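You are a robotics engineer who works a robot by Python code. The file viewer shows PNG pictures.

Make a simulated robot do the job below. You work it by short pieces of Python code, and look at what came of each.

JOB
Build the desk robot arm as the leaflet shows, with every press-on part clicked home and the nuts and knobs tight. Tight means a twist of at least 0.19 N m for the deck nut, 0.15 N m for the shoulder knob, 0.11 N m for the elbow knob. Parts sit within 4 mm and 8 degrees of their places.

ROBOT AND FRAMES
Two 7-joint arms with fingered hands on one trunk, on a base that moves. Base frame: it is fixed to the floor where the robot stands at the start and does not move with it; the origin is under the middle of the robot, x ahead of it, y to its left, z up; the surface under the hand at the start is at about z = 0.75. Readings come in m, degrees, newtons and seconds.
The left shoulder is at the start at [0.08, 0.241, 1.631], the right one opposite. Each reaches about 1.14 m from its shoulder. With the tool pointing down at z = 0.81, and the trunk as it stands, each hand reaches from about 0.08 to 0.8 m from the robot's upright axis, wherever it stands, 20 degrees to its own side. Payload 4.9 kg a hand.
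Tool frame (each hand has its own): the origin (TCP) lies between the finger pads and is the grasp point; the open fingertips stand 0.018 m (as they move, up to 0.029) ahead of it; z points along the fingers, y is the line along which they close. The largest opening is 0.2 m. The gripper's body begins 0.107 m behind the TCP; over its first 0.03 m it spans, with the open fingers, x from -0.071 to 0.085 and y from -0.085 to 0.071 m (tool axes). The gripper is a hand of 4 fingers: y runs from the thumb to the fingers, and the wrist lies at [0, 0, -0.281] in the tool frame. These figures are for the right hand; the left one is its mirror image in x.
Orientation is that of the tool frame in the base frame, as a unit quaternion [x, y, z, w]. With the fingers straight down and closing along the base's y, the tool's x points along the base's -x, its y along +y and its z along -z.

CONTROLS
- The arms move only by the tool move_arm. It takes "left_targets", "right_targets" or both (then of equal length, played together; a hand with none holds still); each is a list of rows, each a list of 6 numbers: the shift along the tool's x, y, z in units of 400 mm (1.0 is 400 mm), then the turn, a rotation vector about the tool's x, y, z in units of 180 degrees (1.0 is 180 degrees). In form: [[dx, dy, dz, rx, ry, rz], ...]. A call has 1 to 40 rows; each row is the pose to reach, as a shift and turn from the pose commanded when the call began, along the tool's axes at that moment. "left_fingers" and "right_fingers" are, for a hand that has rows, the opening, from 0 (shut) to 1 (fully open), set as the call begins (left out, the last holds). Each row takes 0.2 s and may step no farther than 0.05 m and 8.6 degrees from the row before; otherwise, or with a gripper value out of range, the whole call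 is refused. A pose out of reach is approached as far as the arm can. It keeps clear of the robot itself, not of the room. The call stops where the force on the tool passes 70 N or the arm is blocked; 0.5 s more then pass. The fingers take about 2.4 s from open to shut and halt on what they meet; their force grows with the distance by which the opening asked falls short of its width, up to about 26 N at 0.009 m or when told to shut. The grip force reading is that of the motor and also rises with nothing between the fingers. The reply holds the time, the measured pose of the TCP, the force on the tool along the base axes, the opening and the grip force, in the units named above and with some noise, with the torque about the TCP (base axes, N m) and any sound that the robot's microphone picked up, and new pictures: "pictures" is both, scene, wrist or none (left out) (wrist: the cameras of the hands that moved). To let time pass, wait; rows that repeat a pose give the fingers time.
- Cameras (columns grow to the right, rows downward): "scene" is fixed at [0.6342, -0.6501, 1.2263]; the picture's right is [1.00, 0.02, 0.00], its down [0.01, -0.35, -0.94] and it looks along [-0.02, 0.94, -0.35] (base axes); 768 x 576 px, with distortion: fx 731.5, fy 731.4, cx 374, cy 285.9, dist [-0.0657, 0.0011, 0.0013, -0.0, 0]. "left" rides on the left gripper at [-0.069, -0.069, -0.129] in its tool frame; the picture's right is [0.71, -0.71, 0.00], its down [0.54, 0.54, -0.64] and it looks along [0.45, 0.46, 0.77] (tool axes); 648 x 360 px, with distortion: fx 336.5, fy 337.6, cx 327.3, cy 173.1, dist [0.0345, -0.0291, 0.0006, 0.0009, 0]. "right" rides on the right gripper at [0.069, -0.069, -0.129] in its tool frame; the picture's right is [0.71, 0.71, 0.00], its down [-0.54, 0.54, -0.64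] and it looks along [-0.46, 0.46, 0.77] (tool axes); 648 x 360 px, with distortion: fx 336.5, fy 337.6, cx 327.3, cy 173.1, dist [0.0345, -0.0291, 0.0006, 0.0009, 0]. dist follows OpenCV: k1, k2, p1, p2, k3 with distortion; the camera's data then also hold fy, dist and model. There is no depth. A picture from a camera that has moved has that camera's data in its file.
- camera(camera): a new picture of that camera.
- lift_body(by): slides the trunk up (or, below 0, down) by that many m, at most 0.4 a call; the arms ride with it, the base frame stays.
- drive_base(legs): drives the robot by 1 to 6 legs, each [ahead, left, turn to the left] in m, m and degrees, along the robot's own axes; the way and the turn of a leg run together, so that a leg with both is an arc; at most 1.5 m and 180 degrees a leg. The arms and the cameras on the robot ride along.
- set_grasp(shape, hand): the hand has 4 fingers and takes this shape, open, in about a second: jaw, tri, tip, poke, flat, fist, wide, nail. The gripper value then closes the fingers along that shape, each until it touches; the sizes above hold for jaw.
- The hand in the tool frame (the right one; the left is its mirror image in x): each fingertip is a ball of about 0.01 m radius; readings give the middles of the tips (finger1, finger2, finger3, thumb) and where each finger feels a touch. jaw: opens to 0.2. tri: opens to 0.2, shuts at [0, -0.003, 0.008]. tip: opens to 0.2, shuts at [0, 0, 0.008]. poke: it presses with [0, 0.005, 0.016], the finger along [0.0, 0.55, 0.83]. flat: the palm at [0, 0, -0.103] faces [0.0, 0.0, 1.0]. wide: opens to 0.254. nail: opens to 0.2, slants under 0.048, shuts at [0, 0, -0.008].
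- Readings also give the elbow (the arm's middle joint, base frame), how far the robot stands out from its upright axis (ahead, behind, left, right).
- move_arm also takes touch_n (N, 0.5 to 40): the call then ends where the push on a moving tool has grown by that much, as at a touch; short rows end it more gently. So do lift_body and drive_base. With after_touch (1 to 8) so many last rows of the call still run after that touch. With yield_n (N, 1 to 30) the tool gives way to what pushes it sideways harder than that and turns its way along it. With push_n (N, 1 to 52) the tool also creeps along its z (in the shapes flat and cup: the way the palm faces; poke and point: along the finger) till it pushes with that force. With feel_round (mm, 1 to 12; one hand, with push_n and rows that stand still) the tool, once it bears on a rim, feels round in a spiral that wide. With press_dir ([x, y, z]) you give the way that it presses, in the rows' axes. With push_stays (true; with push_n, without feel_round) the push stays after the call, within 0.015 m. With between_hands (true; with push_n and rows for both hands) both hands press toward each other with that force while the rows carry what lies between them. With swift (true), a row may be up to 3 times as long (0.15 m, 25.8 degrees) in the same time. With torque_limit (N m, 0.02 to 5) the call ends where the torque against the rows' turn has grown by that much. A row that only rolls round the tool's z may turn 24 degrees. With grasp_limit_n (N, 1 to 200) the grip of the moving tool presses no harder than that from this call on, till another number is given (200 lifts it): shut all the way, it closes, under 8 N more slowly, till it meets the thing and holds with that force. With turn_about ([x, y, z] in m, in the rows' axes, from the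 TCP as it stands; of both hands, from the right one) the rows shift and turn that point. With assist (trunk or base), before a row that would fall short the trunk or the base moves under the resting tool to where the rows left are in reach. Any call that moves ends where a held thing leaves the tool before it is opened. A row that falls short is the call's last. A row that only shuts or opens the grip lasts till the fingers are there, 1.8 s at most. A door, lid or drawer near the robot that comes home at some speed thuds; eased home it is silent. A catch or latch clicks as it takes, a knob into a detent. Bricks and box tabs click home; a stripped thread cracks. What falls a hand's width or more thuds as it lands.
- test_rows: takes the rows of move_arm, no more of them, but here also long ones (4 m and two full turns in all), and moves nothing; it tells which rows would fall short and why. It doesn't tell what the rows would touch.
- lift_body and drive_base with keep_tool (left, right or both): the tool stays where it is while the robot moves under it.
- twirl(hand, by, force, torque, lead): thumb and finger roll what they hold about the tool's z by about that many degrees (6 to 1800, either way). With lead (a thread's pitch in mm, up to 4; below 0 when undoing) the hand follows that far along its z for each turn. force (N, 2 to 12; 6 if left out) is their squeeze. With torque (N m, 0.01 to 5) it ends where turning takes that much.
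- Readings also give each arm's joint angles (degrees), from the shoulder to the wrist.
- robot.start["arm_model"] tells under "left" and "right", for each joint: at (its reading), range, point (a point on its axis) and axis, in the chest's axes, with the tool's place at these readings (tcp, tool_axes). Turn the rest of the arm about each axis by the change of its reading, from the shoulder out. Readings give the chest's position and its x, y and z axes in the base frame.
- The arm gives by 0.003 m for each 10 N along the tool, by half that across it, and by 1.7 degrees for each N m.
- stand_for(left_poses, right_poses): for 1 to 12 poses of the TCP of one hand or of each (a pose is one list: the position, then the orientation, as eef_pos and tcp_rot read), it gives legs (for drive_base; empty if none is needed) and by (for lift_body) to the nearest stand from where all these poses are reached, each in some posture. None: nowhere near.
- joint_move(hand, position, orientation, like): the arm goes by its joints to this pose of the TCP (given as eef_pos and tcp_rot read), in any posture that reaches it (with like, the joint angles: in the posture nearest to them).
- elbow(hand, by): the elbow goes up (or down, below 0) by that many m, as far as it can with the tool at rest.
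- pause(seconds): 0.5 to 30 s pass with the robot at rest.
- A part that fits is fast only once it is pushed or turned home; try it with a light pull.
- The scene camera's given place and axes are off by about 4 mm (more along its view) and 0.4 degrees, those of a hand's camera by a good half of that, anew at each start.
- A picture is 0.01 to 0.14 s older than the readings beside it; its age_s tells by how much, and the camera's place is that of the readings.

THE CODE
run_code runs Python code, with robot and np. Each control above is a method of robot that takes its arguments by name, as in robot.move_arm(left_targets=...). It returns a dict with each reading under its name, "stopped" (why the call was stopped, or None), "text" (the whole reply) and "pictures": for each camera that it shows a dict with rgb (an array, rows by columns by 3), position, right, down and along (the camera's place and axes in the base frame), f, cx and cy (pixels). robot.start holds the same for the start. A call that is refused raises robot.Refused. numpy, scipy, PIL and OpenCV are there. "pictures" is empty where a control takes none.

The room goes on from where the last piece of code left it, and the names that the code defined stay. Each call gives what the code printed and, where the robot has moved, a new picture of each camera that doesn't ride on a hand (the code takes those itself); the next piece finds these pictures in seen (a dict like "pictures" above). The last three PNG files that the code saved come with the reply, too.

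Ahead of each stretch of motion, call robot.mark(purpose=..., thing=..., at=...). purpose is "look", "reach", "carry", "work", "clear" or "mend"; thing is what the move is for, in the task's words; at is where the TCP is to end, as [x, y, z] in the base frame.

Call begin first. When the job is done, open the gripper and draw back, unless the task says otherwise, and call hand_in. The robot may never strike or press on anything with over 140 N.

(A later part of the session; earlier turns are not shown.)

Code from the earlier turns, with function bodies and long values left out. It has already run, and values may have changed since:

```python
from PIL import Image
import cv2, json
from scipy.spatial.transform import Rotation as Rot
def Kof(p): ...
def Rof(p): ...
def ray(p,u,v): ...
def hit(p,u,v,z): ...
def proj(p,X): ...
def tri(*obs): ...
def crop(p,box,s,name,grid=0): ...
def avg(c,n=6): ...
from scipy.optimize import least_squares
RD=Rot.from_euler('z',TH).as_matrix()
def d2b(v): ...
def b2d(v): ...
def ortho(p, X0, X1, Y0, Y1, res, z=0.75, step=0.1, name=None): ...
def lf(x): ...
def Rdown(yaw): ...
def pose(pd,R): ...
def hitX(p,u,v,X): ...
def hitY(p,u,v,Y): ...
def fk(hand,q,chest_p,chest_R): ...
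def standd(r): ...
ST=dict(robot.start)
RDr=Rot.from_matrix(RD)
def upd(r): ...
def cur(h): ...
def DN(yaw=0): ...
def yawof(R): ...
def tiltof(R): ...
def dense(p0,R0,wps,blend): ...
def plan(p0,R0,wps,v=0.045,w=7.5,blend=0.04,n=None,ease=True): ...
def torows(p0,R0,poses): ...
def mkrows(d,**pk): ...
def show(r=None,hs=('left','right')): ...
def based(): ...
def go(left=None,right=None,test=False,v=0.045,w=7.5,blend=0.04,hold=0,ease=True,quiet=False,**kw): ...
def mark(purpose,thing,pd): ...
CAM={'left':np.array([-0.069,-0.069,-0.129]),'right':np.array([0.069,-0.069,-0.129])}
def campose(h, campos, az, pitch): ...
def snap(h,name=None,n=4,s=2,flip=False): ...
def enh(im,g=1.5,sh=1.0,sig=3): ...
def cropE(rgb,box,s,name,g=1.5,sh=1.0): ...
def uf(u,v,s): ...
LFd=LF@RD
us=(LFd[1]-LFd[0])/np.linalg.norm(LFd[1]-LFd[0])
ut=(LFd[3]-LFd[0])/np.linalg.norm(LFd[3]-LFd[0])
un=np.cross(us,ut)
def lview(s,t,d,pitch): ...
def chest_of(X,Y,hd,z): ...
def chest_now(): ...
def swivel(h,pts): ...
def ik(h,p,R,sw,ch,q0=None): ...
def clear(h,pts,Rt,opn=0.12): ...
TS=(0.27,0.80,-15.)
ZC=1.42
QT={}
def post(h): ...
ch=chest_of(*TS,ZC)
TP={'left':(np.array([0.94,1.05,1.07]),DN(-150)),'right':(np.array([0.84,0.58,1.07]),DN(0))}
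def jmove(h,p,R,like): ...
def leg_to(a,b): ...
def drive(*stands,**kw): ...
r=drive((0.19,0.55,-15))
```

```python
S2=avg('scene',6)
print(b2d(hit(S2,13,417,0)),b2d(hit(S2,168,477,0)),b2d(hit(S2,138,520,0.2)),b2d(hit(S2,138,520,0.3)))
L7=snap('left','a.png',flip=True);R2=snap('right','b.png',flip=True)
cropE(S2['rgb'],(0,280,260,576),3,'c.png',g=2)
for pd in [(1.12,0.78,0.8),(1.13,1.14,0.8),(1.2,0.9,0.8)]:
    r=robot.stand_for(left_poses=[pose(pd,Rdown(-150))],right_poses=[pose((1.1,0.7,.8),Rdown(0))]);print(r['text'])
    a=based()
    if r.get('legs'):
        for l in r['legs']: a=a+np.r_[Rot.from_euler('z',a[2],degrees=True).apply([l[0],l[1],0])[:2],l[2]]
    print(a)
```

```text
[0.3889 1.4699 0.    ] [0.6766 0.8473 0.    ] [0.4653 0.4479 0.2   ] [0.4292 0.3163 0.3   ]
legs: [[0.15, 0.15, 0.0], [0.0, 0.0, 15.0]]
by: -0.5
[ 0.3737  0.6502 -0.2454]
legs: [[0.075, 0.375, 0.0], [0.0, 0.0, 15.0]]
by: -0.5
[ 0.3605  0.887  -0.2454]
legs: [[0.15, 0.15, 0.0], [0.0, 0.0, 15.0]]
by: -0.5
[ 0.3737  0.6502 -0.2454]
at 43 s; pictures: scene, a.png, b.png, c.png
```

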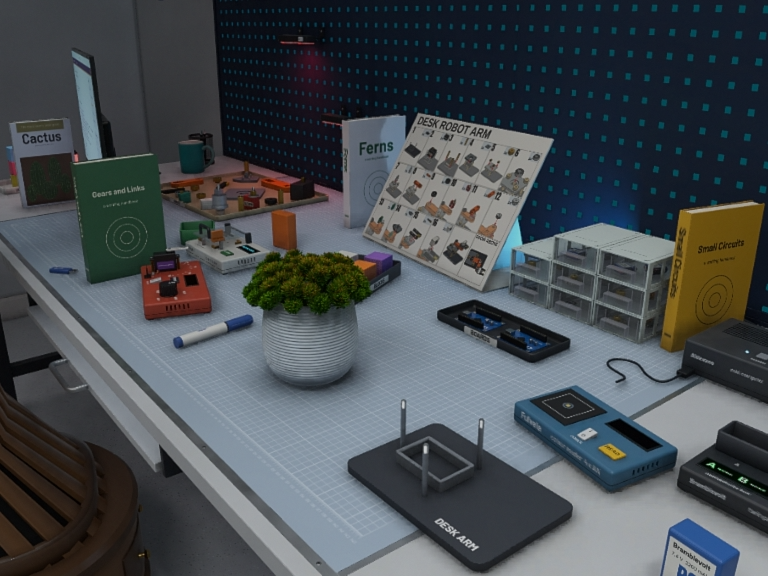

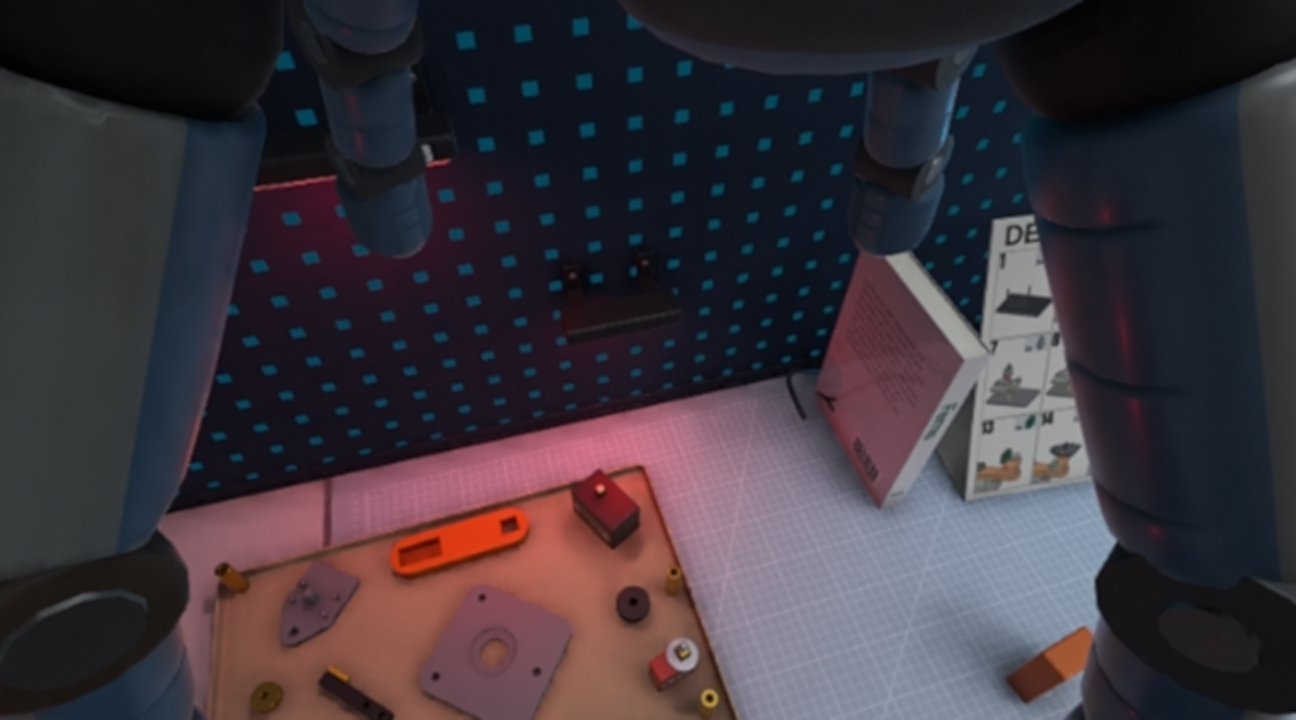

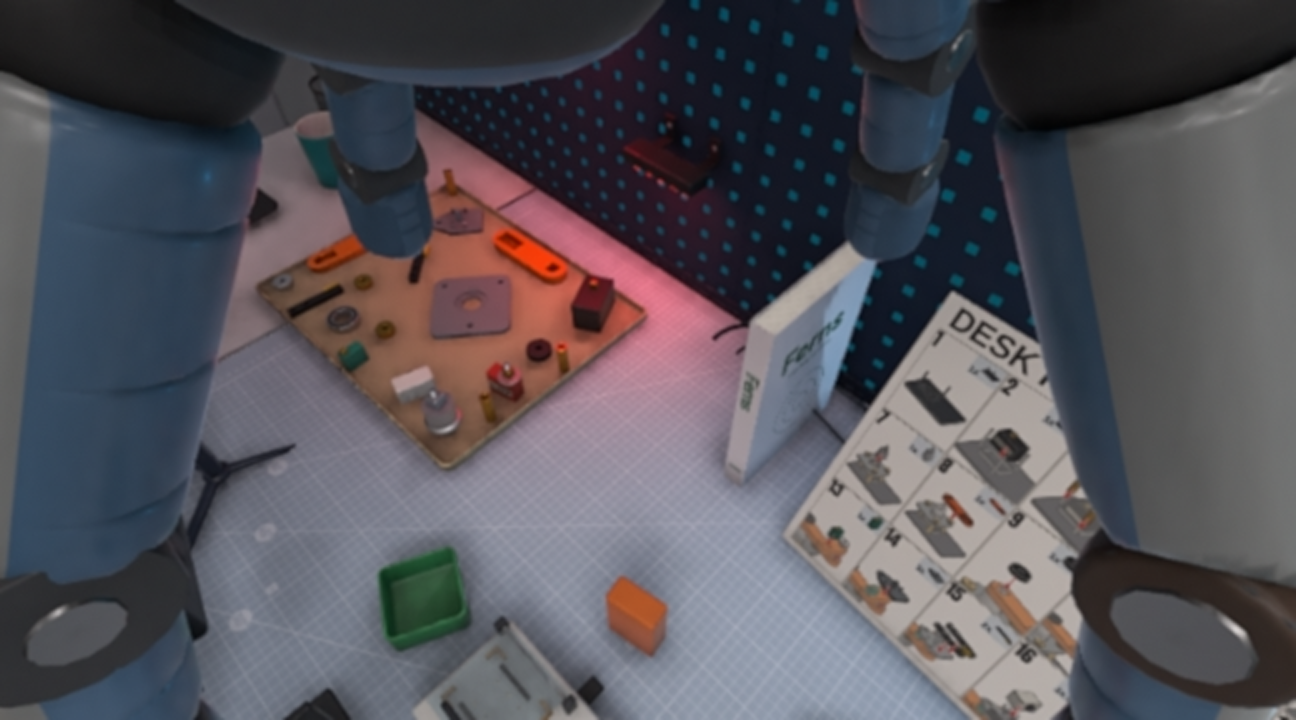

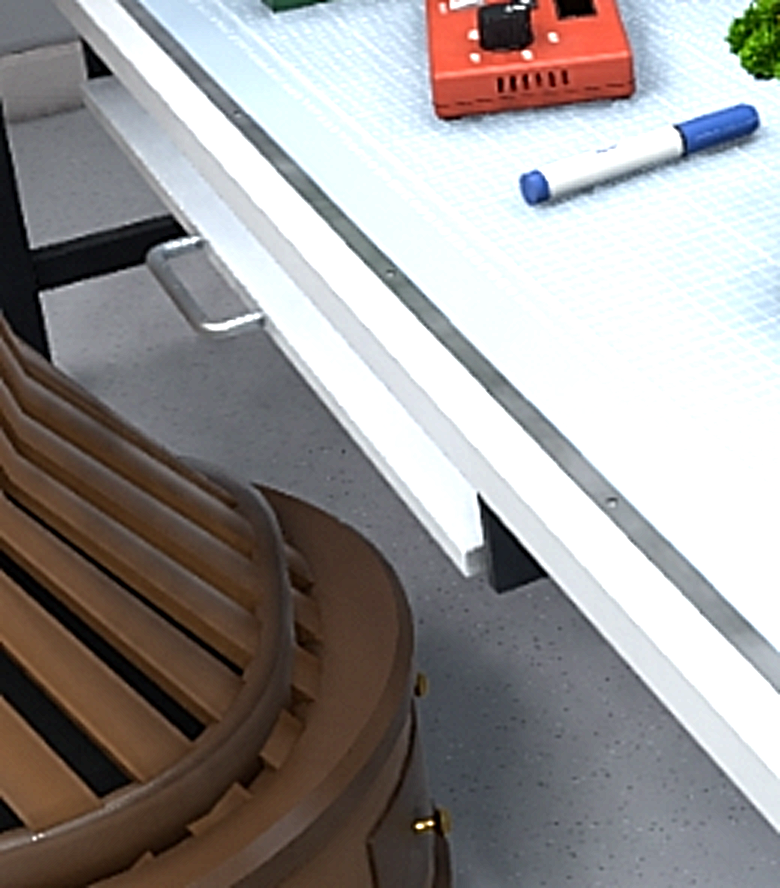

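```python
mark('reach','the base servo and a spacer in the tray',(0.94,1.05,1.07))
r=drive(TS)
if not r['stopped']:
    L8=snap('left');R3=snap('right')
    r=upd(robot.lift_body(by=-0.21));show(r);print(ST['chest position'],post('left'),post('right'))
    L9=snap('left','a.png',flip=True);R4=snap('right','b.png',flip=True)
```

```text
L t45.6 p [0.9409 1.0587 1.2799] yaw -149.9 tilt 0.5 F [-0.2 -0.1  0.4] M [ 0.03 -0.06  0.04] op 0.1998 g 0.2 el [0.69 1.35 1.71] q [  70  103 -108  115   94  -68   -3]
R t45.6 p [0.8418 0.5899 1.2818] yaw 0.3 tilt 0.2 F [ 0.1 -0.6 -0.8] M [-0.02  0.04 -0.03] op 0.2 g 0.1 el [0.61 0.24 1.63] q [ 34  91 -99 112  88 -81 -27]
base [  0.2702   0.8064 -14.9454] chest z 1.6288 [0.726, 0.3, 0.735, 0.528]
L t48.7 p [0.9397 1.0566 1.0706] yaw -149.8 tilt 0.4 F [ 0.2 -0.1  0.3] M [-0.02  0.02  0.01] op 0.1998 g 0.0 el [0.69 1.36 1.51] q [  70  103 -109  115   94  -68   -3]
R t48.7 p [0.8398 0.5878 1.073 ] yaw 0.3 tilt 0.3 F [-0.2 -0.5 -0.7] M [ 0.    0.   -0.02] op 0.2 g 0.1 el [0.61 0.24 1.42] q [ 34  91 -99 111  88 -81 -28]
[-0.2829, 0.804, 1.42] (np.float64(111.5), ('monitor', np.float64(0.137), np.float64(0.137))) (np.float64(96.2), ('ferns', np.float64(0.078), np.float64(0.102)))
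at 49 s; pictures: scene, a.png, b.png
```

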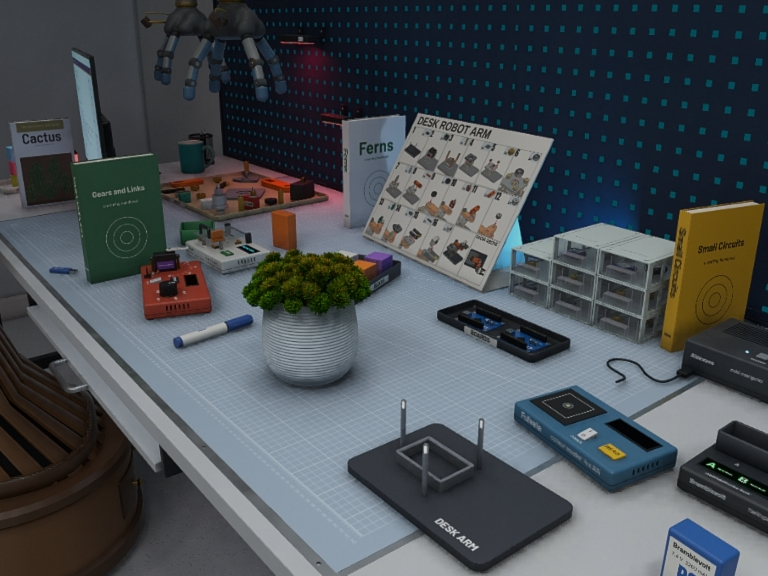

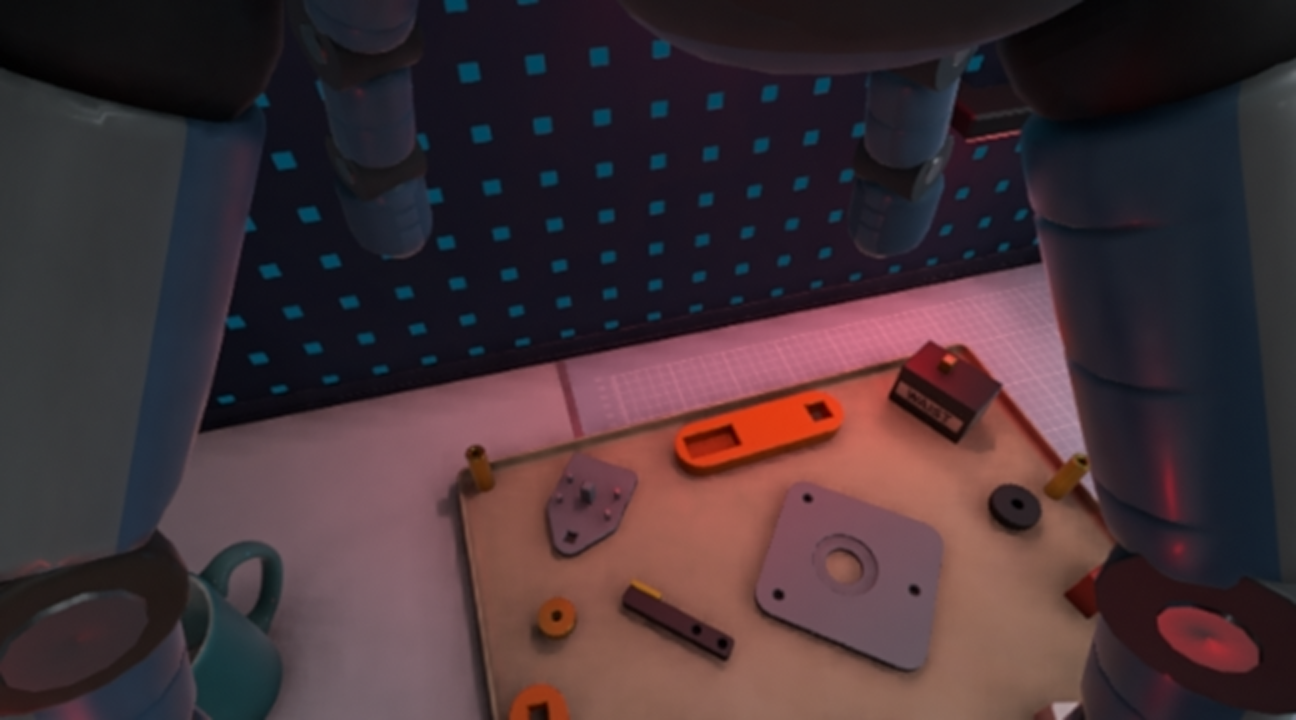

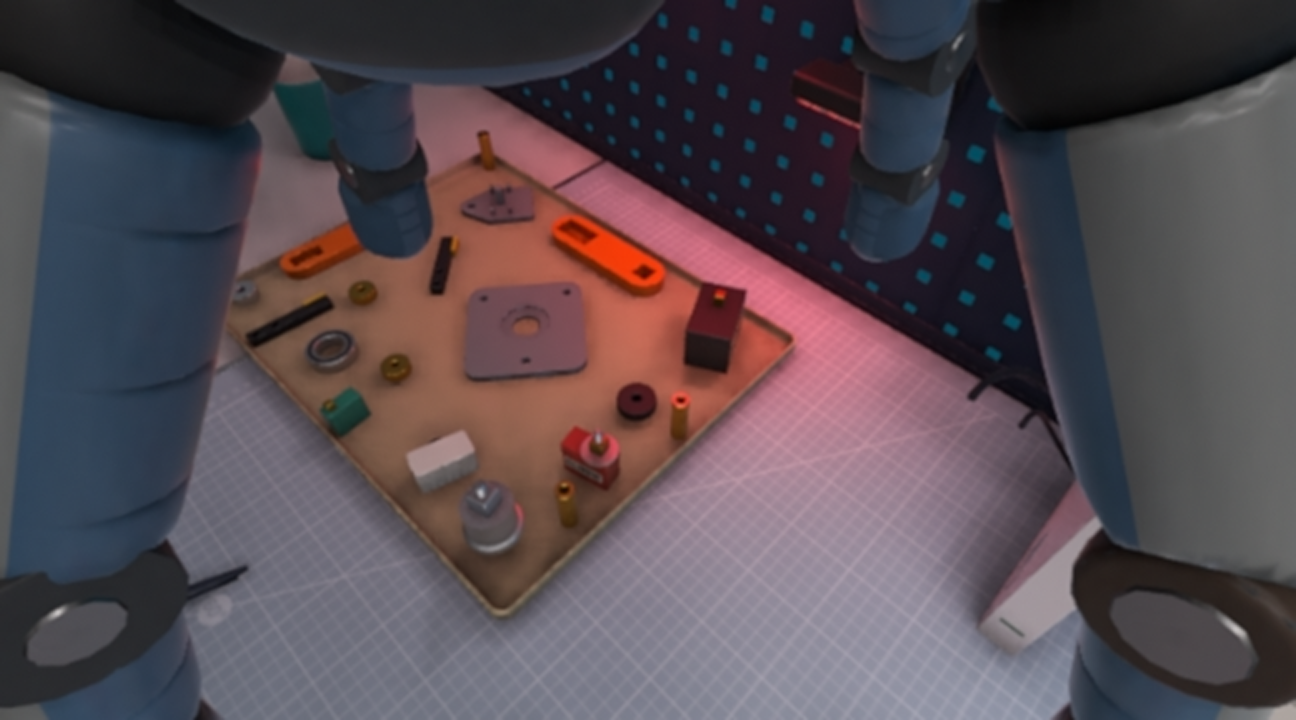

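```python
PICS={}
for n,c in [('S0','scene'),('SREF','scene')]+[(f'L{i}','left') for i in range(10)]+[(f'R{i}','right') for i in range(5)]:
    p=globals()[n];p['cam']=c;PICS[n]=p
del PICS['S0']
CAL={c:np.zeros(6) for c in('scene','left','right')}
def ext(p,cal=None):  # corrected camera pose in the desk frame: rows right,down,along ; position
    c=CAL[p['cam']] if cal is None else cal
    R=Rof(p);U,_,V=np.linalg.svd(R);R=(U@V)@RD;o=b2d(p['position'])
    return Rot.from_rotvec(c[3:]).as_matrix()@R,o+R.T@c[:3]
def pj(p,X,E=None):
    R,o=ext(p) if E is None else E
    Xc=(np.asarray(X,float)-o)@R.T;x=Xc[...,0]/Xc[...,2];y=Xc[...,1]/Xc[...,2];r2=x*x+y*y;k=p['dist'];f=1+k[0]*r2+k[1]*r2*r2
    uv=np.stack([(x*f+2*k[2]*x*y+k[3]*(r2+2*x*x))*p['f']+p['cx'],(y*f+k[2]*(r2+2*y*y)+2*k[3]*x*y)*p['fy']+p['cy']],-1)
    uv[(Xc[...,2]<0.01)|(r2>1.7)]=-99;return uv
def rayd(p,u,v):
    R,o=ext(p);x=cv2.undistortPoints(np.array([[[u,v]]],float),Kof(p),np.array(p['dist'],float))[0,0];d=R.T@[x[0],x[1],1.];return o,d/np.linalg.norm(d)
def hz(p,u,v,z):
    o,d=rayd(p,u,v);return o+d*(z-o[2])/d[2]
def trid(*obs):
    A=np.zeros((3,3));b=np.zeros(3);rs=[rayd(*x) for x in obs]
    for o,d in rs: M=np.eye(3)-np.outer(d,d);A+=M;b+=M@o
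    X=np.linalg.solve(A,b);return X,np.array([np.linalg.norm(np.cross(X-o,d)) for o,d in rs])
def patch(p,X,e1,e2,n,res,img=None):
    g=(np.arange(n)-(n-1)/2)*res;W=X+g[None,:,None]*e1+g[:,None,None]*e2;uv=pj(p,W).astype('f4')
    return cv2.remap(p['rgb'] if img is None else img,uv[...,0],uv[...,1],cv2.INTER_CUBIC),uv
mk=np.zeros((720,1296),np.uint8)
cv2.fillPoly(mk,[np.array([(275,130),(315,130),(335,270),(450,270),(440,20),(600,20),(700,95),(840,95),(835,270),(950,270),(970,130),(1010,130),(1080,540),(1065,715),(215,715),(205,540)])],1)
MASK={'left':mk[::2,::2][::-1,::-1].copy(),'right':mk[::2,::2][::-1].copy(),'scene':np.ones((576,768),np.uint8)}
def visible(p,uv):
    m=MASK[p['cam']];u=uv[...,0].round().astype(int);v=uv[...,1].round().astype(int)
    if u.min()<1 or v.min()<1 or u.max()>=m.shape[1]-1 or v.max()>=m.shape[0]-1: return False
    return m[v,u].all()
def bp(im,s1=1.0,s2=5):
    g=np.log(im.astype('f4').mean(2)+12);return cv2.GaussianBlur(g,(0,0),s1)-cv2.GaussianBlur(g,(0,0),s2)
def peak(c):
    y,x=np.unravel_index(c.argmax(),c.shape)
    if not(0<y<c.shape[0]-1 and 0<x<c.shape[1]-1): return None
    dx=.5*(c[y,x-1]-c[y,x+1])/(c[y,x-1]-2*c[y,x]+c[y,x+1]);dy=.5*(c[y-1,x]-c[y+1,x])/(c[y-1,x]-2*c[y,x]+c[y+1,x])
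    return x+dx-(c.shape[1]-1)/2,y+dy-(c.shape[0]-1)/2,c[y,x]
def track(X,e1,e2,size,search,names,thr=0.6,maxpx=0.0035):
    X=np.array(X,float);e1=np.array(e1,float);e2=np.array(e2,float);res=0.0007;n=int(size/res);m=int(search/res)+1;c=[]
    for nm in names:
        p=PICS[nm];cor=X+np.array([[a,b] for a in(-.5,0,.5) for b in(-.5,0,.5)])@np.array([e1,e2])*size
        if not visible(p,pj(p,cor)): continue
        J=(pj(p,np.array([X+e1*1e-3,X+e2*1e-3]))-pj(p,X[None]))/1e-3;px=1/np.linalg.svd(J)[1][-1]
        if px>maxpx: continue
        c.append((px,nm,patch(p,X,e1,e2,n+2*m,res)[0]))
    if len(c)<2: return []
    c.sort(key=lambda t:t[0]);out=[]
    for px,nm,im in c[1:]:
        s=max(1,px/res*0.5);ref=bp(c[0][2],s,4+2*s)[m:-m,m:-m]
        if ref.std()<0.004: continue
        k=peak(cv2.matchTemplate(bp(im,1,4+2*s),ref,cv2.TM_CCOEFF_NORMED))
        if k and k[2]>thr: out.append((nm,pj(PICS[nm],(X+e1*k[0]*res+e2*k[1]*res)[None])[0]))
    return [(c[0][1],pj(PICS[c[0][1]],X[None])[0])]+out if out else []
from scipy.sparse import lil_matrix
def ba(tracks,sig_p=0.0002,sig_r=0.0004,verbose=True,fs=0.3):
    names=sorted({n for t in tracks for n,_ in t[1]});cams=['scene','left','right'];ni={n:i for i,n in enumerate(names)};N=len(names);M=len(tracks)
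    O={n:([],[]) for n in names}
    for j,t in enumerate(tracks):
        for n,uv in t[1]: O[n][0].append(j);O[n][1].append(uv)
    def f(x):
        X=x[18+6*N:].reshape(-1,3);r=[]
        for n in names:
            p=PICS[n];c=x[6*cams.index(p['cam']):][:6]+x[18+6*ni[n]:][:6]
            e=(pj(p,X[O[n][0]],ext(p,c))-np.array(O[n][1]))/fs;a=np.linalg.norm(e,axis=1,keepdims=True)+1e-9
            r.append((e*np.sqrt(np.log1p(a*a/2)*2)/a).ravel())
        return np.concatenate(r+[x[:18]/np.tile([.004]*3+[.007]*3,3),x[18:18+6*N]/np.tile([sig_p]*3+[sig_r]*3,N)])
    x0=np.r_[np.concatenate([CAL[c] for c in cams]),np.zeros(6*N),np.array([t[0] for t in tracks]).ravel()]
    nr=len(f(x0));Sp=lil_matrix((nr,len(x0)),dtype=int);k=0
    for n in names:
        ci=6*cams.index(PICS[n]['cam'])
        for j in O[n][0]:
            Sp[k:k+2,ci:ci+6]=1;Sp[k:k+2,18+6*ni[n]:24+6*ni[n]]=1;Sp[k:k+2,18+6*N+3*j:21+6*N+3*j]=1;k+=2
    for i in range(18+6*N): Sp[k+i,i]=1
    from scipy.optimize._numdiff import approx_derivative,group_columns
    import scipy.sparse as sp, scipy.sparse.linalg as spl
    Sp=Sp.tocsr();grp=group_columns(Sp);x=x0.copy();lam=1e-4;c0=(f(x)**2).sum()
    for it in range(40):
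        J=approx_derivative(f,x,method='2-point',abs_step=1e-7,sparsity=(Sp,grp));H=(J.T@J).tocsc();g=J.T@f(x)
        for _ in range(8):
            dx=-spl.spsolve(H+lam*sp.diags(H.diagonal())+1e-3*sp.eye(len(x)),g);c1=(f(x+dx)**2).sum()
            if c1<c0: break
            lam*=10
        if c1>=c0: break
        x+=dx;lam/=10;dd=c0-c1;c0=c1
        if dd<0.02: break
    cov=spl.spsolve(H+1e-3*sp.eye(len(x)),np.eye(len(x))[:,:18])[:18];sd=np.sqrt(np.diag(cov))
    X=x[18+6*N:].reshape(-1,3)
    for i,c in enumerate(cams):
        CAL[c]=x[6*i:6*i+6].copy();print(c,(CAL[c][:3]*1e3).round(2),np.degrees(CAL[c][3:]).round(3),'sd',(sd[6*i:6*i+3]*1e3).round(2),np.degrees(sd[6*i+3:6*i+6]).round(3))
    if verbose:
        for n in names:
            p=PICS[n];d=x[18+6*ni[n]:][:6];e=np.linalg.norm(pj(p,X[O[n][0]],ext(p,CAL[p['cam']]+d))-np.array(O[n][1]),axis=1)
            print(n,len(e),'med px %.2f'%np.median(e),(d[:3]*1e3).round(2),np.degrees(d[3:]).round(3))
    return X
for uvs in [((807,498),(567,292),(481,597)),((777,594),(483,298),(435,676)),((914,590),(525,360),(536,671)),((818,411),(644,271),(508,526)),((948,358),(719,293),(600,488)),((476,452),(483,133),(222,569)),((1081,459),(680,400),(674,574))]:
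    print(trid(*[(p,*uf(*uv,2)) for p,uv in zip((L9,R4,L7),uvs)]))
```

```text
(array([1.0522, 0.9003, 0.7618]), array([0.0011, 0.0019, 0.0009]))
(array([0.9907, 0.9488, 0.7621]), array([0.0013, 0.0018, 0.0005]))
(array([0.9702, 0.86  , 0.7629]), array([0.0011, 0.0019, 0.0009]))
(array([1.1176, 0.8636, 0.7699]), array([0.0015, 0.0012, 0.0007]))
(array([1.1125, 0.7667, 0.8101]), array([0.0022, 0.0027, 0.001 ]))
(array([1.1284, 1.1267, 0.7983]), array([0.0012, 0.0009, 0.0006]))
(array([1.0128, 0.7181, 0.7982]), array([0.0032, 0.0023, 0.0011]))
at 49 s; pictures: none, as the robot has not moved
```

```python
ex,ey,ez=np.eye(3)
def collect(seeds,search,thr=0.65,names=None):
    T=[]
    for X,e1,e2,size,kind in seeds:
        t=track(X,e1,e2,size,search,names or list(PICS),thr)
        if len(t)>=2: T.append((np.array(X,float),t,kind,(e1,e2,size)))
    return T
seeds=[((1.0522,0.9003,0.762),ex,ey,0.02,'deck'),((0.9907,0.9488,0.762),ex,ey,0.02,'deck'),((0.9702,0.86,0.762),ex,ey,0.02,'deck'),((1.003,0.903,0.76),ex,ey,0.05,'deck'),((1.1176,0.8636,0.768),ex,ey,0.03,'ua'),((1.118,0.95,0.768),ex,ey,0.04,'ua'),
 ((0.995,1.03,0.762),ex,ey,0.04,'f'),((0.86,1.0,0.762),ex,ey,0.045,'b'),((0.89,0.945,0.762),ex,ey,0.035,'n'),((1.015,1.11,0.762),ex,ey,0.035,'n'),((1.095,1.07,0.76),ex,ey,0.06,'p'),((0.505,-0.5,0.76),ex,ey,0.04,'text'),((0.782,-0.42,0.782),ex,ey,0.04,'cr'),((0.74,-0.485,0.782),ex,ey,0.04,'cr'),((0.375,-0.195,0.752),ex,ey,0.02,'screw'),((0.372,0.06,0.752),ex,ey,0.02,'screw')]
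o_=LFd[0]+un*0.026
seeds+=[(o_+us*s+ut*t,us,ut,0.04,'leaf') for s in np.arange(0.06,0.42,0.04) for t in np.arange(0.04,0.27,0.04)]
T=collect(seeds,0.009,0.7);print(len(T))
X=ba(T,fs=0.5)
for t,x in zip(T,X):
    if t[2]!='leaf': print(t[2],x,len(t[1]))
```

```text
55
scene [2.23 0.9  0.96] [ 0.294  0.061 -0.234] sd [2.71 3.21 2.89] [0.132 0.125 0.241]
left [-0.09 -0.06  1.37] [-0.156  0.165 -0.158] sd [1.22 1.82 0.82] [0.081 0.048 0.044]
right [-4.33  0.35 -0.75] [-0.004 -0.239  0.048] sd [2.13 2.12 1.86] [0.159 0.178 0.102]
L2 35 med px 0.15 [-0.49 -0.23  0.12] [-0.014  0.035  0.003]
L3 13 med px 0.26 [ 0.2   0.44 -0.01] [ 0.026 -0.012 -0.006]
L4 24 med px 0.13 [ 0.26 -0.22 -0.08] [-0.013 -0.015 -0.006]
L5 1 med px 0.25 [ 0.01 -0.01  0.  ] [-0.002 -0.002 -0.002]
L6 13 med px 0.19 [ 0.02 -0.03 -0.01] [-0.004 -0.007  0.005]
L7 12 med px 0.15 [ 0.07  0.04 -0.02] [ 0.005 -0.01  -0.002]
L8 7 med px 0.32 [-0.12  0.03 -0.  ] [0.004 0.018 0.007]
L9 7 med px 0.10 [ 0.05 -0.02  0.01] [-0.002 -0.006 -0.   ]
R0 1 med px 0.33 [ 0.01 -0.03 -0.  ] [-0.003 -0.001 -0.002]
R1 1 med px 0.75 [-0.01 -0.03 -0.01] [-0.004  0.001 -0.001]
R2 24 med px 0.11 [-0.01  0.07 -0.  ] [0.008 0.001 0.006]
R3 7 med px 0.25 [ 0.09  0.03 -0.01] [ 0.005 -0.017 -0.002]
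R4 7 med px 0.24 [-0.1  -0.03  0.02] [-0.005  0.015 -0.001]
SREF 23 med px 0.23 [0.01 0.   0.  ] [ 0.001  0.    -0.001]
deck [1.0506 0.8999 0.7612] 5
deck [0.9896 0.9485 0.7611] 5
deck [0.9688 0.86   0.7615] 6
deck [1.0011 0.9033 0.7607] 2
ua [1.1145 0.8641 0.7692] 5
ua [1.115  0.95   0.7694] 5
b [0.8596 0.9901 0.7703] 2
n [0.8896 0.937  0.7691] 2
p [1.0931 1.0692 0.7598] 3
text [ 0.4998 -0.5064  0.761 ] 2
cr [ 0.774  -0.4269  0.7803] 2
cr [ 0.7342 -0.4901  0.7797] 3
at 49 s; pictures: none, as the robot has not moved
```

```python
seeds=[(x,t[3][0],t[3][1],t[3][2],t[2]) for t,x in zip(T,X)]
mat=[((a,b,0.751),ex,ey,0.04,'mat') for a in np.arange(0.42,1.22,0.04) for b in np.arange(-0.42,1.04,0.04) if not(0.79<a<1.18 and b>0.68)]
wall=[((1.24,b,z),ey,ez,0.05,'wall') for b in np.arange(0.5,1.3,0.07) for z in np.arange(0.82,1.2,0.07)]
for it in range(2):
    T=collect(seeds,0.004,0.7)+collect(mat,0.003,0.62)+collect(wall,0.008,0.8);print(len(T))
    X=ba(T,fs=0.25,verbose=it==1)
    kinds=np.array([t[2] for t in T]);zm=np.median(X[kinds=='mat'][:,2]);xw=np.median(X[kinds=='wall'][:,0]);print('mat z',zm,np.percentile(X[kinds=='mat'][:,2],[20,80]),'wall',xw)
    mat=[((s[0][0],s[0][1],zm),)+s[1:] for s in mat];wall=[((xw,)+s[0][1:],)+s[1:] for s in wall]
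W=X[kinds=='wall'];print(np.polyfit(W[:,1],W[:,0],1))
```

```text
249
scene [ 1.46 -3.06  2.2 ] [ 0.379  0.035 -0.372] sd [1.08 1.23 0.94] [0.052 0.054 0.077]
left [-0.54  1.11  1.21] [-0.184  0.087 -0.096] sd [0.35 0.89 0.41] [0.039 0.026 0.021]
right [-2.27  2.36 -2.09] [-0.095 -0.088  0.053] sd [0.55 0.72 0.62] [0.041 0.041 0.029]
mat z 0.7515604975280411 [0.7512 0.7527] wall 1.2427551271501047
256
scene [ 0.68 -2.99  3.41] [ 0.371  0.001 -0.361] sd [0.97 1.19 0.81] [0.05  0.049 0.074]
left [-0.49  1.12  1.22] [-0.187  0.088 -0.094] sd [0.35 0.88 0.41] [0.038 0.026 0.021]
right [-2.23  2.47 -2.01] [-0.108 -0.081  0.046] sd [0.54 0.71 0.61] [0.039 0.04  0.029]
L0 9 med px 0.03 [-0.03  0.03 -0.02] [0.004 0.005 0.002]
L1 53 med px 0.03 [-0.05 -0.04  0.01] [-0.006  0.005  0.011]
L2 36 med px 0.08 [-0.73 -0.27  0.33] [-0.015  0.054 -0.001]
L3 13 med px 0.13 [ 0.4   0.87 -0.05] [ 0.05  -0.025 -0.011]
L4 24 med px 0.08 [ 0.25 -0.55 -0.22] [-0.032 -0.015 -0.006]
L5 23 med px 0.05 [ 0.12  0.01 -0.04] [ 0.    -0.014 -0.007]
L6 48 med px 0.06 [0.07 0.06 0.03] [ 0.013 -0.02   0.023]
L7 86 med px 0.05 [0.17 0.07 0.02] [ 0.009 -0.028 -0.024]
L8 35 med px 0.05 [-0.29 -0.01 -0.03] [-0.003  0.046  0.006]
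L9 19 med px 0.07 [ 0.09 -0.17 -0.03] [-0.021 -0.008  0.005]
R0 67 med px 0.05 [ 0.12 -0.21 -0.04] [-0.035 -0.002 -0.026]
R1 74 med px 0.06 [-0.02 -0.11  0.02] [-0.014 -0.008  0.026]
R2 112 med px 0.05 [-0.07  0.21 -0.09] [ 0.03   0.021 -0.006]
R3 55 med px 0.04 [0.34 0.13 0.08] [ 0.025 -0.051 -0.027]
R4 63 med px 0.04 [-0.37 -0.    0.01] [-0.006  0.041  0.033]
SREF 87 med px 0.04 [ 0.   -0.01  0.01] [ 0.001  0.    -0.001]
mat z 0.751510129126089 [0.7511 0.7531] wall 1.242834284494736
[-0.0082  1.2498]
at 49 s; pictures: none, as the robot has not moved
```

```python
print(robot.camera(camera='left').keys())
def rd():
    for h in('left','right'):
        p=robot.camera(camera=h)['pictures'][h];pt,Rt=cur(h)
        print(h,'tcp',pt,(DN(0).inv()*Rt).as_euler('xyz',degrees=True).round(2),'cam',b2d(p['position']),b2d(p['along']))
rd()
mark('reach','the base servo',(1.1,0.77,0.8))
r=upd(robot.set_grasp(shape='tip',hand='left'));rd();print(ST['left_fingertips'])
mark('reach','a spacer',(1.01,0.72,0.79))
r=upd(robot.set_grasp(shape='tip',hand='right'));rd();print(ST['right_fingertips'])
print(r['text'])
L10=snap('left','a.png',flip=True)
```

```text
dict_keys(['stopped', 'text', 'taken', 'pictures'])
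left tcp [0.9397 1.0566 1.0706] [  0.    -0.41 149.79] cam [0.8466 1.0828 1.2007] [ 0.6189 -0.1666 -0.7676]
right tcp [0.8398 0.5878 1.073 ] [-0.18  0.18 -0.3 ] cam [0.7708 0.5175 1.2012] [ 0.4505  0.4588 -0.7659]
left tcp [0.9402 1.0567 1.0701] [  0.    -0.41 149.95] cam [0.8471 1.0828 1.2003] [ 0.6187 -0.1667 -0.7678]
right tcp [0.8402 0.5878 1.0725] [-0.18  0.18 -0.3 ] cam [0.7712 0.5177 1.2008] [ 0.4503  0.4587 -0.7661]
[[-0.145, 0.0003, -0.012], [-0.0002, 0.1098, 0.0078], [0.1448, -0.0002, -0.0118], [0.0001, -0.1094, 0.0079]]
left tcp [0.9405 1.0572 1.07  ] [  0.    -0.41 149.95] cam [0.8471 1.0827 1.2002] [ 0.6186 -0.1667 -0.7677]
right tcp [0.8402 0.5879 1.0725] [-0.18  0.18 -0.3 ] cam [0.7712 0.5176 1.2007] [ 0.4504  0.4586 -0.7661]
[[0.1446, 0.0, -0.0127], [0.0003, 0.1086, 0.0082], [-0.1439, 0.0001, -0.0119], [0.0003, -0.1097, 0.0077]]
t: 50.5
left_eef_pos: [0.0817, 1.4126, 1.07]
left_tcp_rot: [0.827, 0.562, -0.003, 0.002]
left_force: [-0.3, 0.1, -0.1]
left_moment: [0.0, -0.01, 0.01]
left_opening: 0.1997
left_grip_force: 0.2
left_shape: tip
left_fingertips: [[-0.145, 0.0003, -0.012], [-0.0002, 0.1098, 0.0078], [0.1448, -0.0002, -0.0118], [0.0001, -0.1094, 0.0079]]
left_joint angles: [70.2, 102.9, -108.6, 115.2, 94.4, -67.8, -3.0]
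left_elbow: [-0.3, 1.4948, 1.5058]
right_eef_pos: [0.2942, 0.9823, 1.0725]
right_tcp_rot: [-0.331, 0.944, 0.001, -0.002]
right_force: [-0.2, -0.3, 0.0]
right_moment: [-0.01, 0.0, 0.0]
right_opening: 0.2
right_grip_force: 0.1
right_shape: tip
right_fingertips: [[0.1446, 0.0, -0.0127], [0.0003, 0.1086, 0.0082], [-0.1439, 0.0001, -0.0119], [0.0003, -0.1097, 0.0077]]
right_joint angles: [33.8, 90.9, -99.0, 111.3, 87.5, -81.1, -27.5]
right_elbow: [0.3288, 0.5706, 1.4211]
trunk travel left (down, up): [-0.436, 0.404]
robot x, y, heading: [-0.2883, 0.7999, 23.4]
stands out: [0.762, 0.3, 0.732, 0.53]
chest position: [-0.2827, 0.8042, 1.4199]
chest axes: [[0.9172, 0.3984, -0.0045], [-0.3984, 0.9172, -0.0013], [0.0036, 0.003, 1.0]]
at 50 s; pictures: scene, a.png
```

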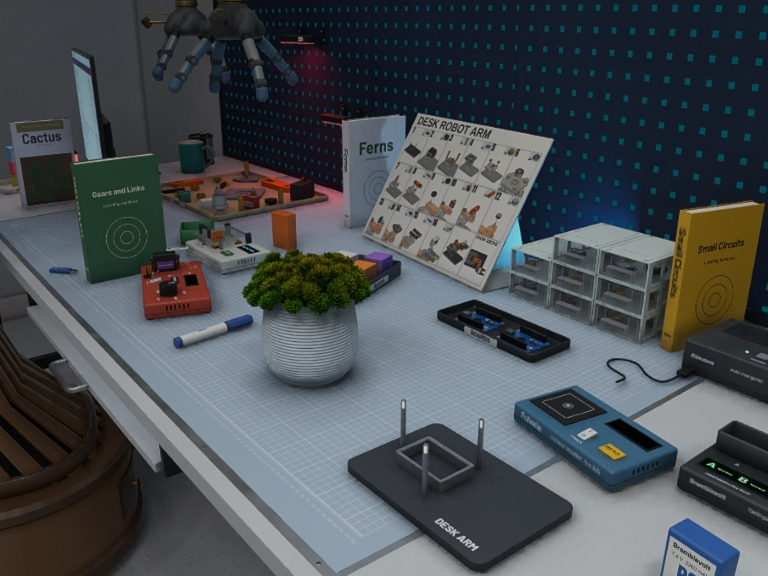

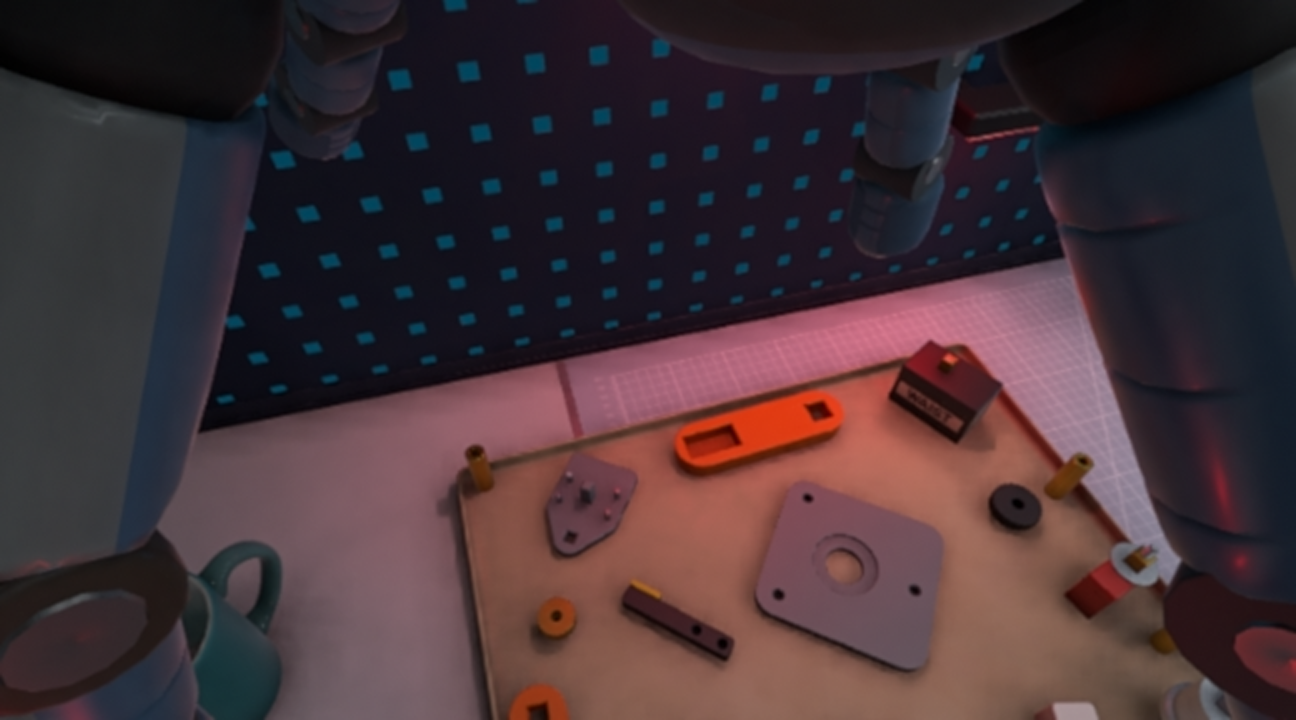

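```python
s40,c40=np.sin(np.radians(40)),np.cos(np.radians(40));q2=np.sqrt(.5)
CR={'left':np.array([[q2,-q2,0],[c40*q2,c40*q2,-s40],[s40*q2,s40*q2,c40]]),'right':np.array([[q2,q2,0],[-c40*q2,c40*q2,-s40],[-s40*q2,s40*q2,c40]])}
MS=[]
def tcp_of(p):
    h=p['cam'];R=Rot.from_matrix((Rof(p)@RD).T@CR[h]);return b2d(p['position'])-R.apply(CAM[h]),R
def fine(h):
    p=robot.camera(camera=h)['pictures'][h];p['cam']=h;return tcp_of(p)
def snap(h,name=None,n=5,s=2,key=None):
    robot.camera(camera=h);p=avg(h,n);p['cam']=h;p['t']=ST['t']
    if h!='scene':
        p['tcp']=tcp_of(p);m=p['tcp'][1].inv().apply(b2d(p['position'])-cur(h)[0]);MS.append(m*([-1,1,1] if h=='left' else 1));p['tips']=np.array(ST[h+'_fingertips'])
    if name:
        im=cv2.resize(p['rgb'],None,fx=s,fy=s,interpolation=cv2.INTER_CUBIC)
        if h!='scene': im=im[::-1,::-1]
        Image.fromarray(np.ascontiguousarray(im)).save(name)
    if key: PICS[key]=p
    return p
L10=snap('left',key='L10');R5=snap('right',key='R5');print(MS)
def circ(c,r,n=40,R=None,a0=0,a1=360):
    a=np.radians(np.linspace(a0,a1,n+1));P_=np.stack([r*np.cos(a),r*np.sin(a),0*a],1)
    return np.array(c)+(P_ if R is None else R.apply(P_))
def rect(c,lx,ly,yaw,n=10,rad=0):
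    C=np.array([[1,1],[-1,1],[-1,-1],[1,-1],[1,1]])*[lx/2,ly/2];out=[];Rz=Rot.from_euler('z',yaw,degrees=True)
    for i in range(4):
        d=(C[i+1]-C[i]);d=d/np.linalg.norm(d);l=np.linspace(C[i]+d*rad,C[i+1]-d*rad,n+1);out.append(np.array(c)+Rz.apply(np.c_[l,np.zeros(n+1)]))
    return out
def seg(a,b,n=10): return np.linspace(np.array(a,float),np.array(b,float),n+1)
def vcyl(p,c,r,z0,z1,n=8):  # silhouette lines of an upright cylinder
    o=ext(p)[1];d=np.array(c[:2])-o[:2];D=np.linalg.norm(d);d/=D;nn=np.array([-d[1],d[0]]);out=[]
    for s in(1,-1):
        q=np.array(c[:2])+r*(s*nn*np.sqrt(1-(r/D)**2)-d*r/D);out.append(seg([*q,z0],[*q,z1],n))
    return out
from scipy.ndimage import map_coordinates
def efit(model,x0,pics,free=None,rng=(4,2.5,1.5),prior=None,thr=1.5,verbose=True):
    x=np.array(x0,float);free=list(range(len(x))) if free is None else list(free)
    def pts(x,p,E):
        Ls=model(x,p)
        if not len(Ls): return np.zeros((0,2)),np.zeros((0,2))
        U=[pj(p,l,E) for l in Ls];m=np.concatenate([(u[1:]+u[:-1])/2 for u in U]);t=np.concatenate([u[1:]-u[:-1] for u in U]);t/=np.linalg.norm(t,axis=1,keepdims=True)+1e-9
        return m,np.c_[-t[:,1],t[:,0]]
    Es=[ext(p) for p in pics];G=[cv2.GaussianBlur(np.sqrt(p['rgb'].astype('f4')+4)*16,(0,0),0.5) for p in pics]
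    for rg in rng:
        D=[]
        for p,E,g in zip(pics,Es,G):
            m,n=pts(x,p,E);s=np.arange(-rg-.5,rg+.51,.125);xy=m[:,None]+n[:,None]*s[None,:,None]
            v=np.stack([map_coordinates(g[...,k],[xy[...,1],xy[...,0]],order=3,mode='nearest') for k in range(3)],-1)
            gr=np.linalg.norm(v[:,8:]-v[:,:-8],axis=2);s=s[4:-4];i=(gr*np.exp(-.5*(s/rg/1.2)**2)).argmax(1)
            for _ in range(6):
                a=np.arange(len(i));l=gr[a,np.maximum(i-1,0)];r_=gr[a,np.minimum(i+1,len(s)-1)];c=gr[a,i];i=np.clip(i+np.where((r_>c)&(r_>=l),1,np.where(l>c,-1,0)),0,len(s)-1)
            st=gr[np.arange(len(i)),i];ok=(st>thr)&(i>0)&(i<len(s)-1)&(m[:,0]>1)&(m[:,1]>1)&(m[:,0]<g.shape[1]-2)&(m[:,1]<g.shape[0]-2)
            D.append((m+n*s[i][:,None],n,ok*np.minimum(1,st/10)**.5))
        def f(y):
            z=x.copy();z[free]=y
            r=[((pts(z,p,E)[0]-d[0])*d[1]).sum(1)*d[2] for p,E,d in zip(pics,Es,D)]
            return np.concatenate(r+([prior(z)] if prior else []))
        sc=np.where(np.abs(x[free])>3,1,0.001);s_=least_squares(f,x[free],loss='cauchy',f_scale=0.35,x_scale='jac');x[free]=s_.x
    w=np.concatenate([d[2] for d in D]);r=s_.fun[:len(w)][w>0]
    if verbose: print('fit',x.round(4),'n %d/%d med %.2f px'%(len(r),len(w),np.median(np.abs(r))))
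    return x
def view(p,X,half=45,s=6,lines=(),g=None,pts=()):
    c=pj(p,np.array(X,float)[None])[0];n=int(2*half*s);sg=1 if p['cam']=='scene' else -1
    A=np.array([[sg*s,0,n/2-sg*s*c[0]],[0,sg*s,n/2-sg*s*c[1]]]);im=cv2.warpAffine(p['rgb'],A,(n,n),flags=cv2.INTER_CUBIC)
    if g is None: g=min(3,235/max(1,np.percentile(im.max(2),99)))
    im=enh(im,g,0.7,s*0.9)
    for l in lines:
        u=pj(p,l)@A[:,:2].T+A[:,2]
        for q in u: cv2.circle(im,tuple(int(round(t*16)) for t in q),14,(0,255,0),-1,cv2.LINE_AA,4)
    for q in pts:
        u=pj(p,np.array(q,float)[None])[0]@A[:,:2].T+A[:,2];cv2.drawMarker(im,tuple(int(round(t)) for t in u),(255,0,255),cv2.MARKER_CROSS,12,1)
    p['A']=A;return im
def vp(p,u,v,col=0,n=None):  # pixel of the last view() of p -> raw pixel
    A=p['A'];return tuple(np.linalg.solve(A[:,:2],np.array([u,v])-A[:,2]))
def save(name,*ims,cols=3):
    ims=list(ims);H=max(i.shape[0] for i in ims);W=max(i.shape[1] for i in ims);cols=min(cols,len(ims));rows=-(-len(ims)//cols);o=np.zeros((H*rows,W*cols,3),'u1')
    for k,i in enumerate(ims): o[k//cols*H:k//cols*H+i.shape[0],k%cols*W:k%cols*W+i.shape[1]]=i
    Image.fromarray(o).save(name)
def top(p,c,half,res=0.0003,g=None,lines=(),tick=0.01):
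    # seen from above at height c[2]; up=+X, left=+Y
    n=int(2*half/res);im=patch(p,np.array(c,float),-ey,-ex,n,res)[0]
    if g is None: g=min(3,235/max(1,np.percentile(im.max(2),99)))
    im=enh(im,g,0.7,3)
    for X in np.arange(np.ceil((c[0]-half)/tick),(c[0]+half)/tick)*tick:
        r=int(round((n-1)/2-(X-c[0])/res));cv2.line(im,(0,r),(6,r),(255,255,0),1)
        if round(X/tick)%2==0: cv2.putText(im,'%.2f'%X,(8,r+4),0,.35,(255,255,0),1)
    for Y in np.arange(np.ceil((c[1]-half)/tick),(c[1]+half)/tick)*tick:
        r=int(round((n-1)/2-(Y-c[1])/res));cv2.line(im,(r,0),(r,6),(255,255,0),1)
        if round(Y/tick)%2==0: cv2.putText(im,'%.2f'%Y,(r-14,17),0,.35,(255,255,0),1)
    for l in lines:
        for q in l: cv2.circle(im,(int(16*((n-1)/2-(q[1]-c[1])/res)),int(16*((n-1)/2-(q[0]-c[0])/res))),14,(0,255,0),-1,cv2.LINE_AA,4)
    return im
save('a.png',*[top(p,(1.1,0.765,0.80),0.06) for p in(L10,R5,L7)])
for uvs in [((930,341),(701,283)),((1001,385),(729,346)),((966,416),(686,342)),((901,370),(745,288))]:
    pass
print(trid((L9,*uf(948,358,2)),(R4,*uf(719,293,2)),(L7,*uf(600,488,2))))
print(trid((L9,*uf(1081,459,2)),(R4,*uf(680,400,2)),(L7,*uf(674,574,2))))
print(trid((R4,*uf(565,489,2)),(L7,*uf(709,698,2))))
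print(trid((L7,*uf(568,341,2)),(R2,*uf(624,152,2))),trid((L7,*uf(682,316,2)),(R2,*uf(688,191,2))))
```

```text
[array([ 0.0685, -0.0689, -0.1299]), array([ 0.0696, -0.0696, -0.1282])]
(array([1.1119, 0.7659, 0.8108]), array([0.0013, 0.0008, 0.0013]))
(array([1.0126, 0.7176, 0.7987]), array([0.0023, 0.0005, 0.0022]))
(array([0.8998, 0.7204, 0.8001]), array([0.0002, 0.0002]))
(array([1.1773, 0.7724, 0.9651]), array([0.0015, 0.0015])) (array([1.1753, 0.6662, 0.9675]), array([0.0009, 0.0009]))
at 50 s; pictures: a.png
```

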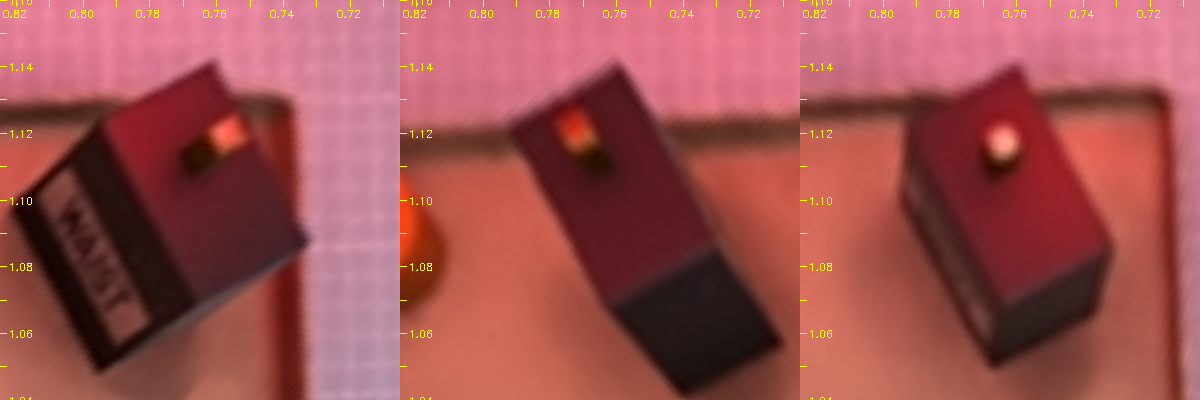

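```python
m_box=lambda x,p: rect(x[:3],x[4],x[5],x[3],n=12,rad=0.002)
SV=efit(m_box,[1.105,0.762,0.80,27,0.06,0.036],[L10,R5,L7,L8,R3])
def m_sp(x,p): return vcyl(p,x[:2],x[3],0.762,x[2]-0.002)+[circ(x[:3],x[3],16)]
spA=efit(m_sp,[1.0126,0.7176,0.799,0.006],[L10,R5,R3,L8],rng=(2.5,1.5))
spB=efit(m_sp,[0.8998,0.7204,0.799,0.006],[R5,R3,L7],rng=(2.5,1.5))
spC=efit(m_sp,[1.127,1.127,0.799,0.006],[L10,R5,L7,L8],rng=(2.5,1.5))
save('a.png',*[view(p,SV[:3],40,5,m_box(SV,p)) for p in(L10,R5,L7)],*[view(p,s[:3]-[0,0,.02],25,8,m_sp(s,p)) for p,s in((L10,spA),(R5,spA),(R5,spB))])
```

```text
fit [ 1.1064  0.7617  0.7972 28.0193  0.0634  0.0383] n 225/240 med 0.25 px
fit [1.0135 0.7177 0.7988 0.0066] n 83/128 med 0.41 px
fit [0.9    0.72   0.7985 0.0028] n 71/96 med 0.23 px
fit [1.1286 1.1262 0.7985 0.0064] n 112/128 med 0.34 px
at 50 s; pictures: a.png
```

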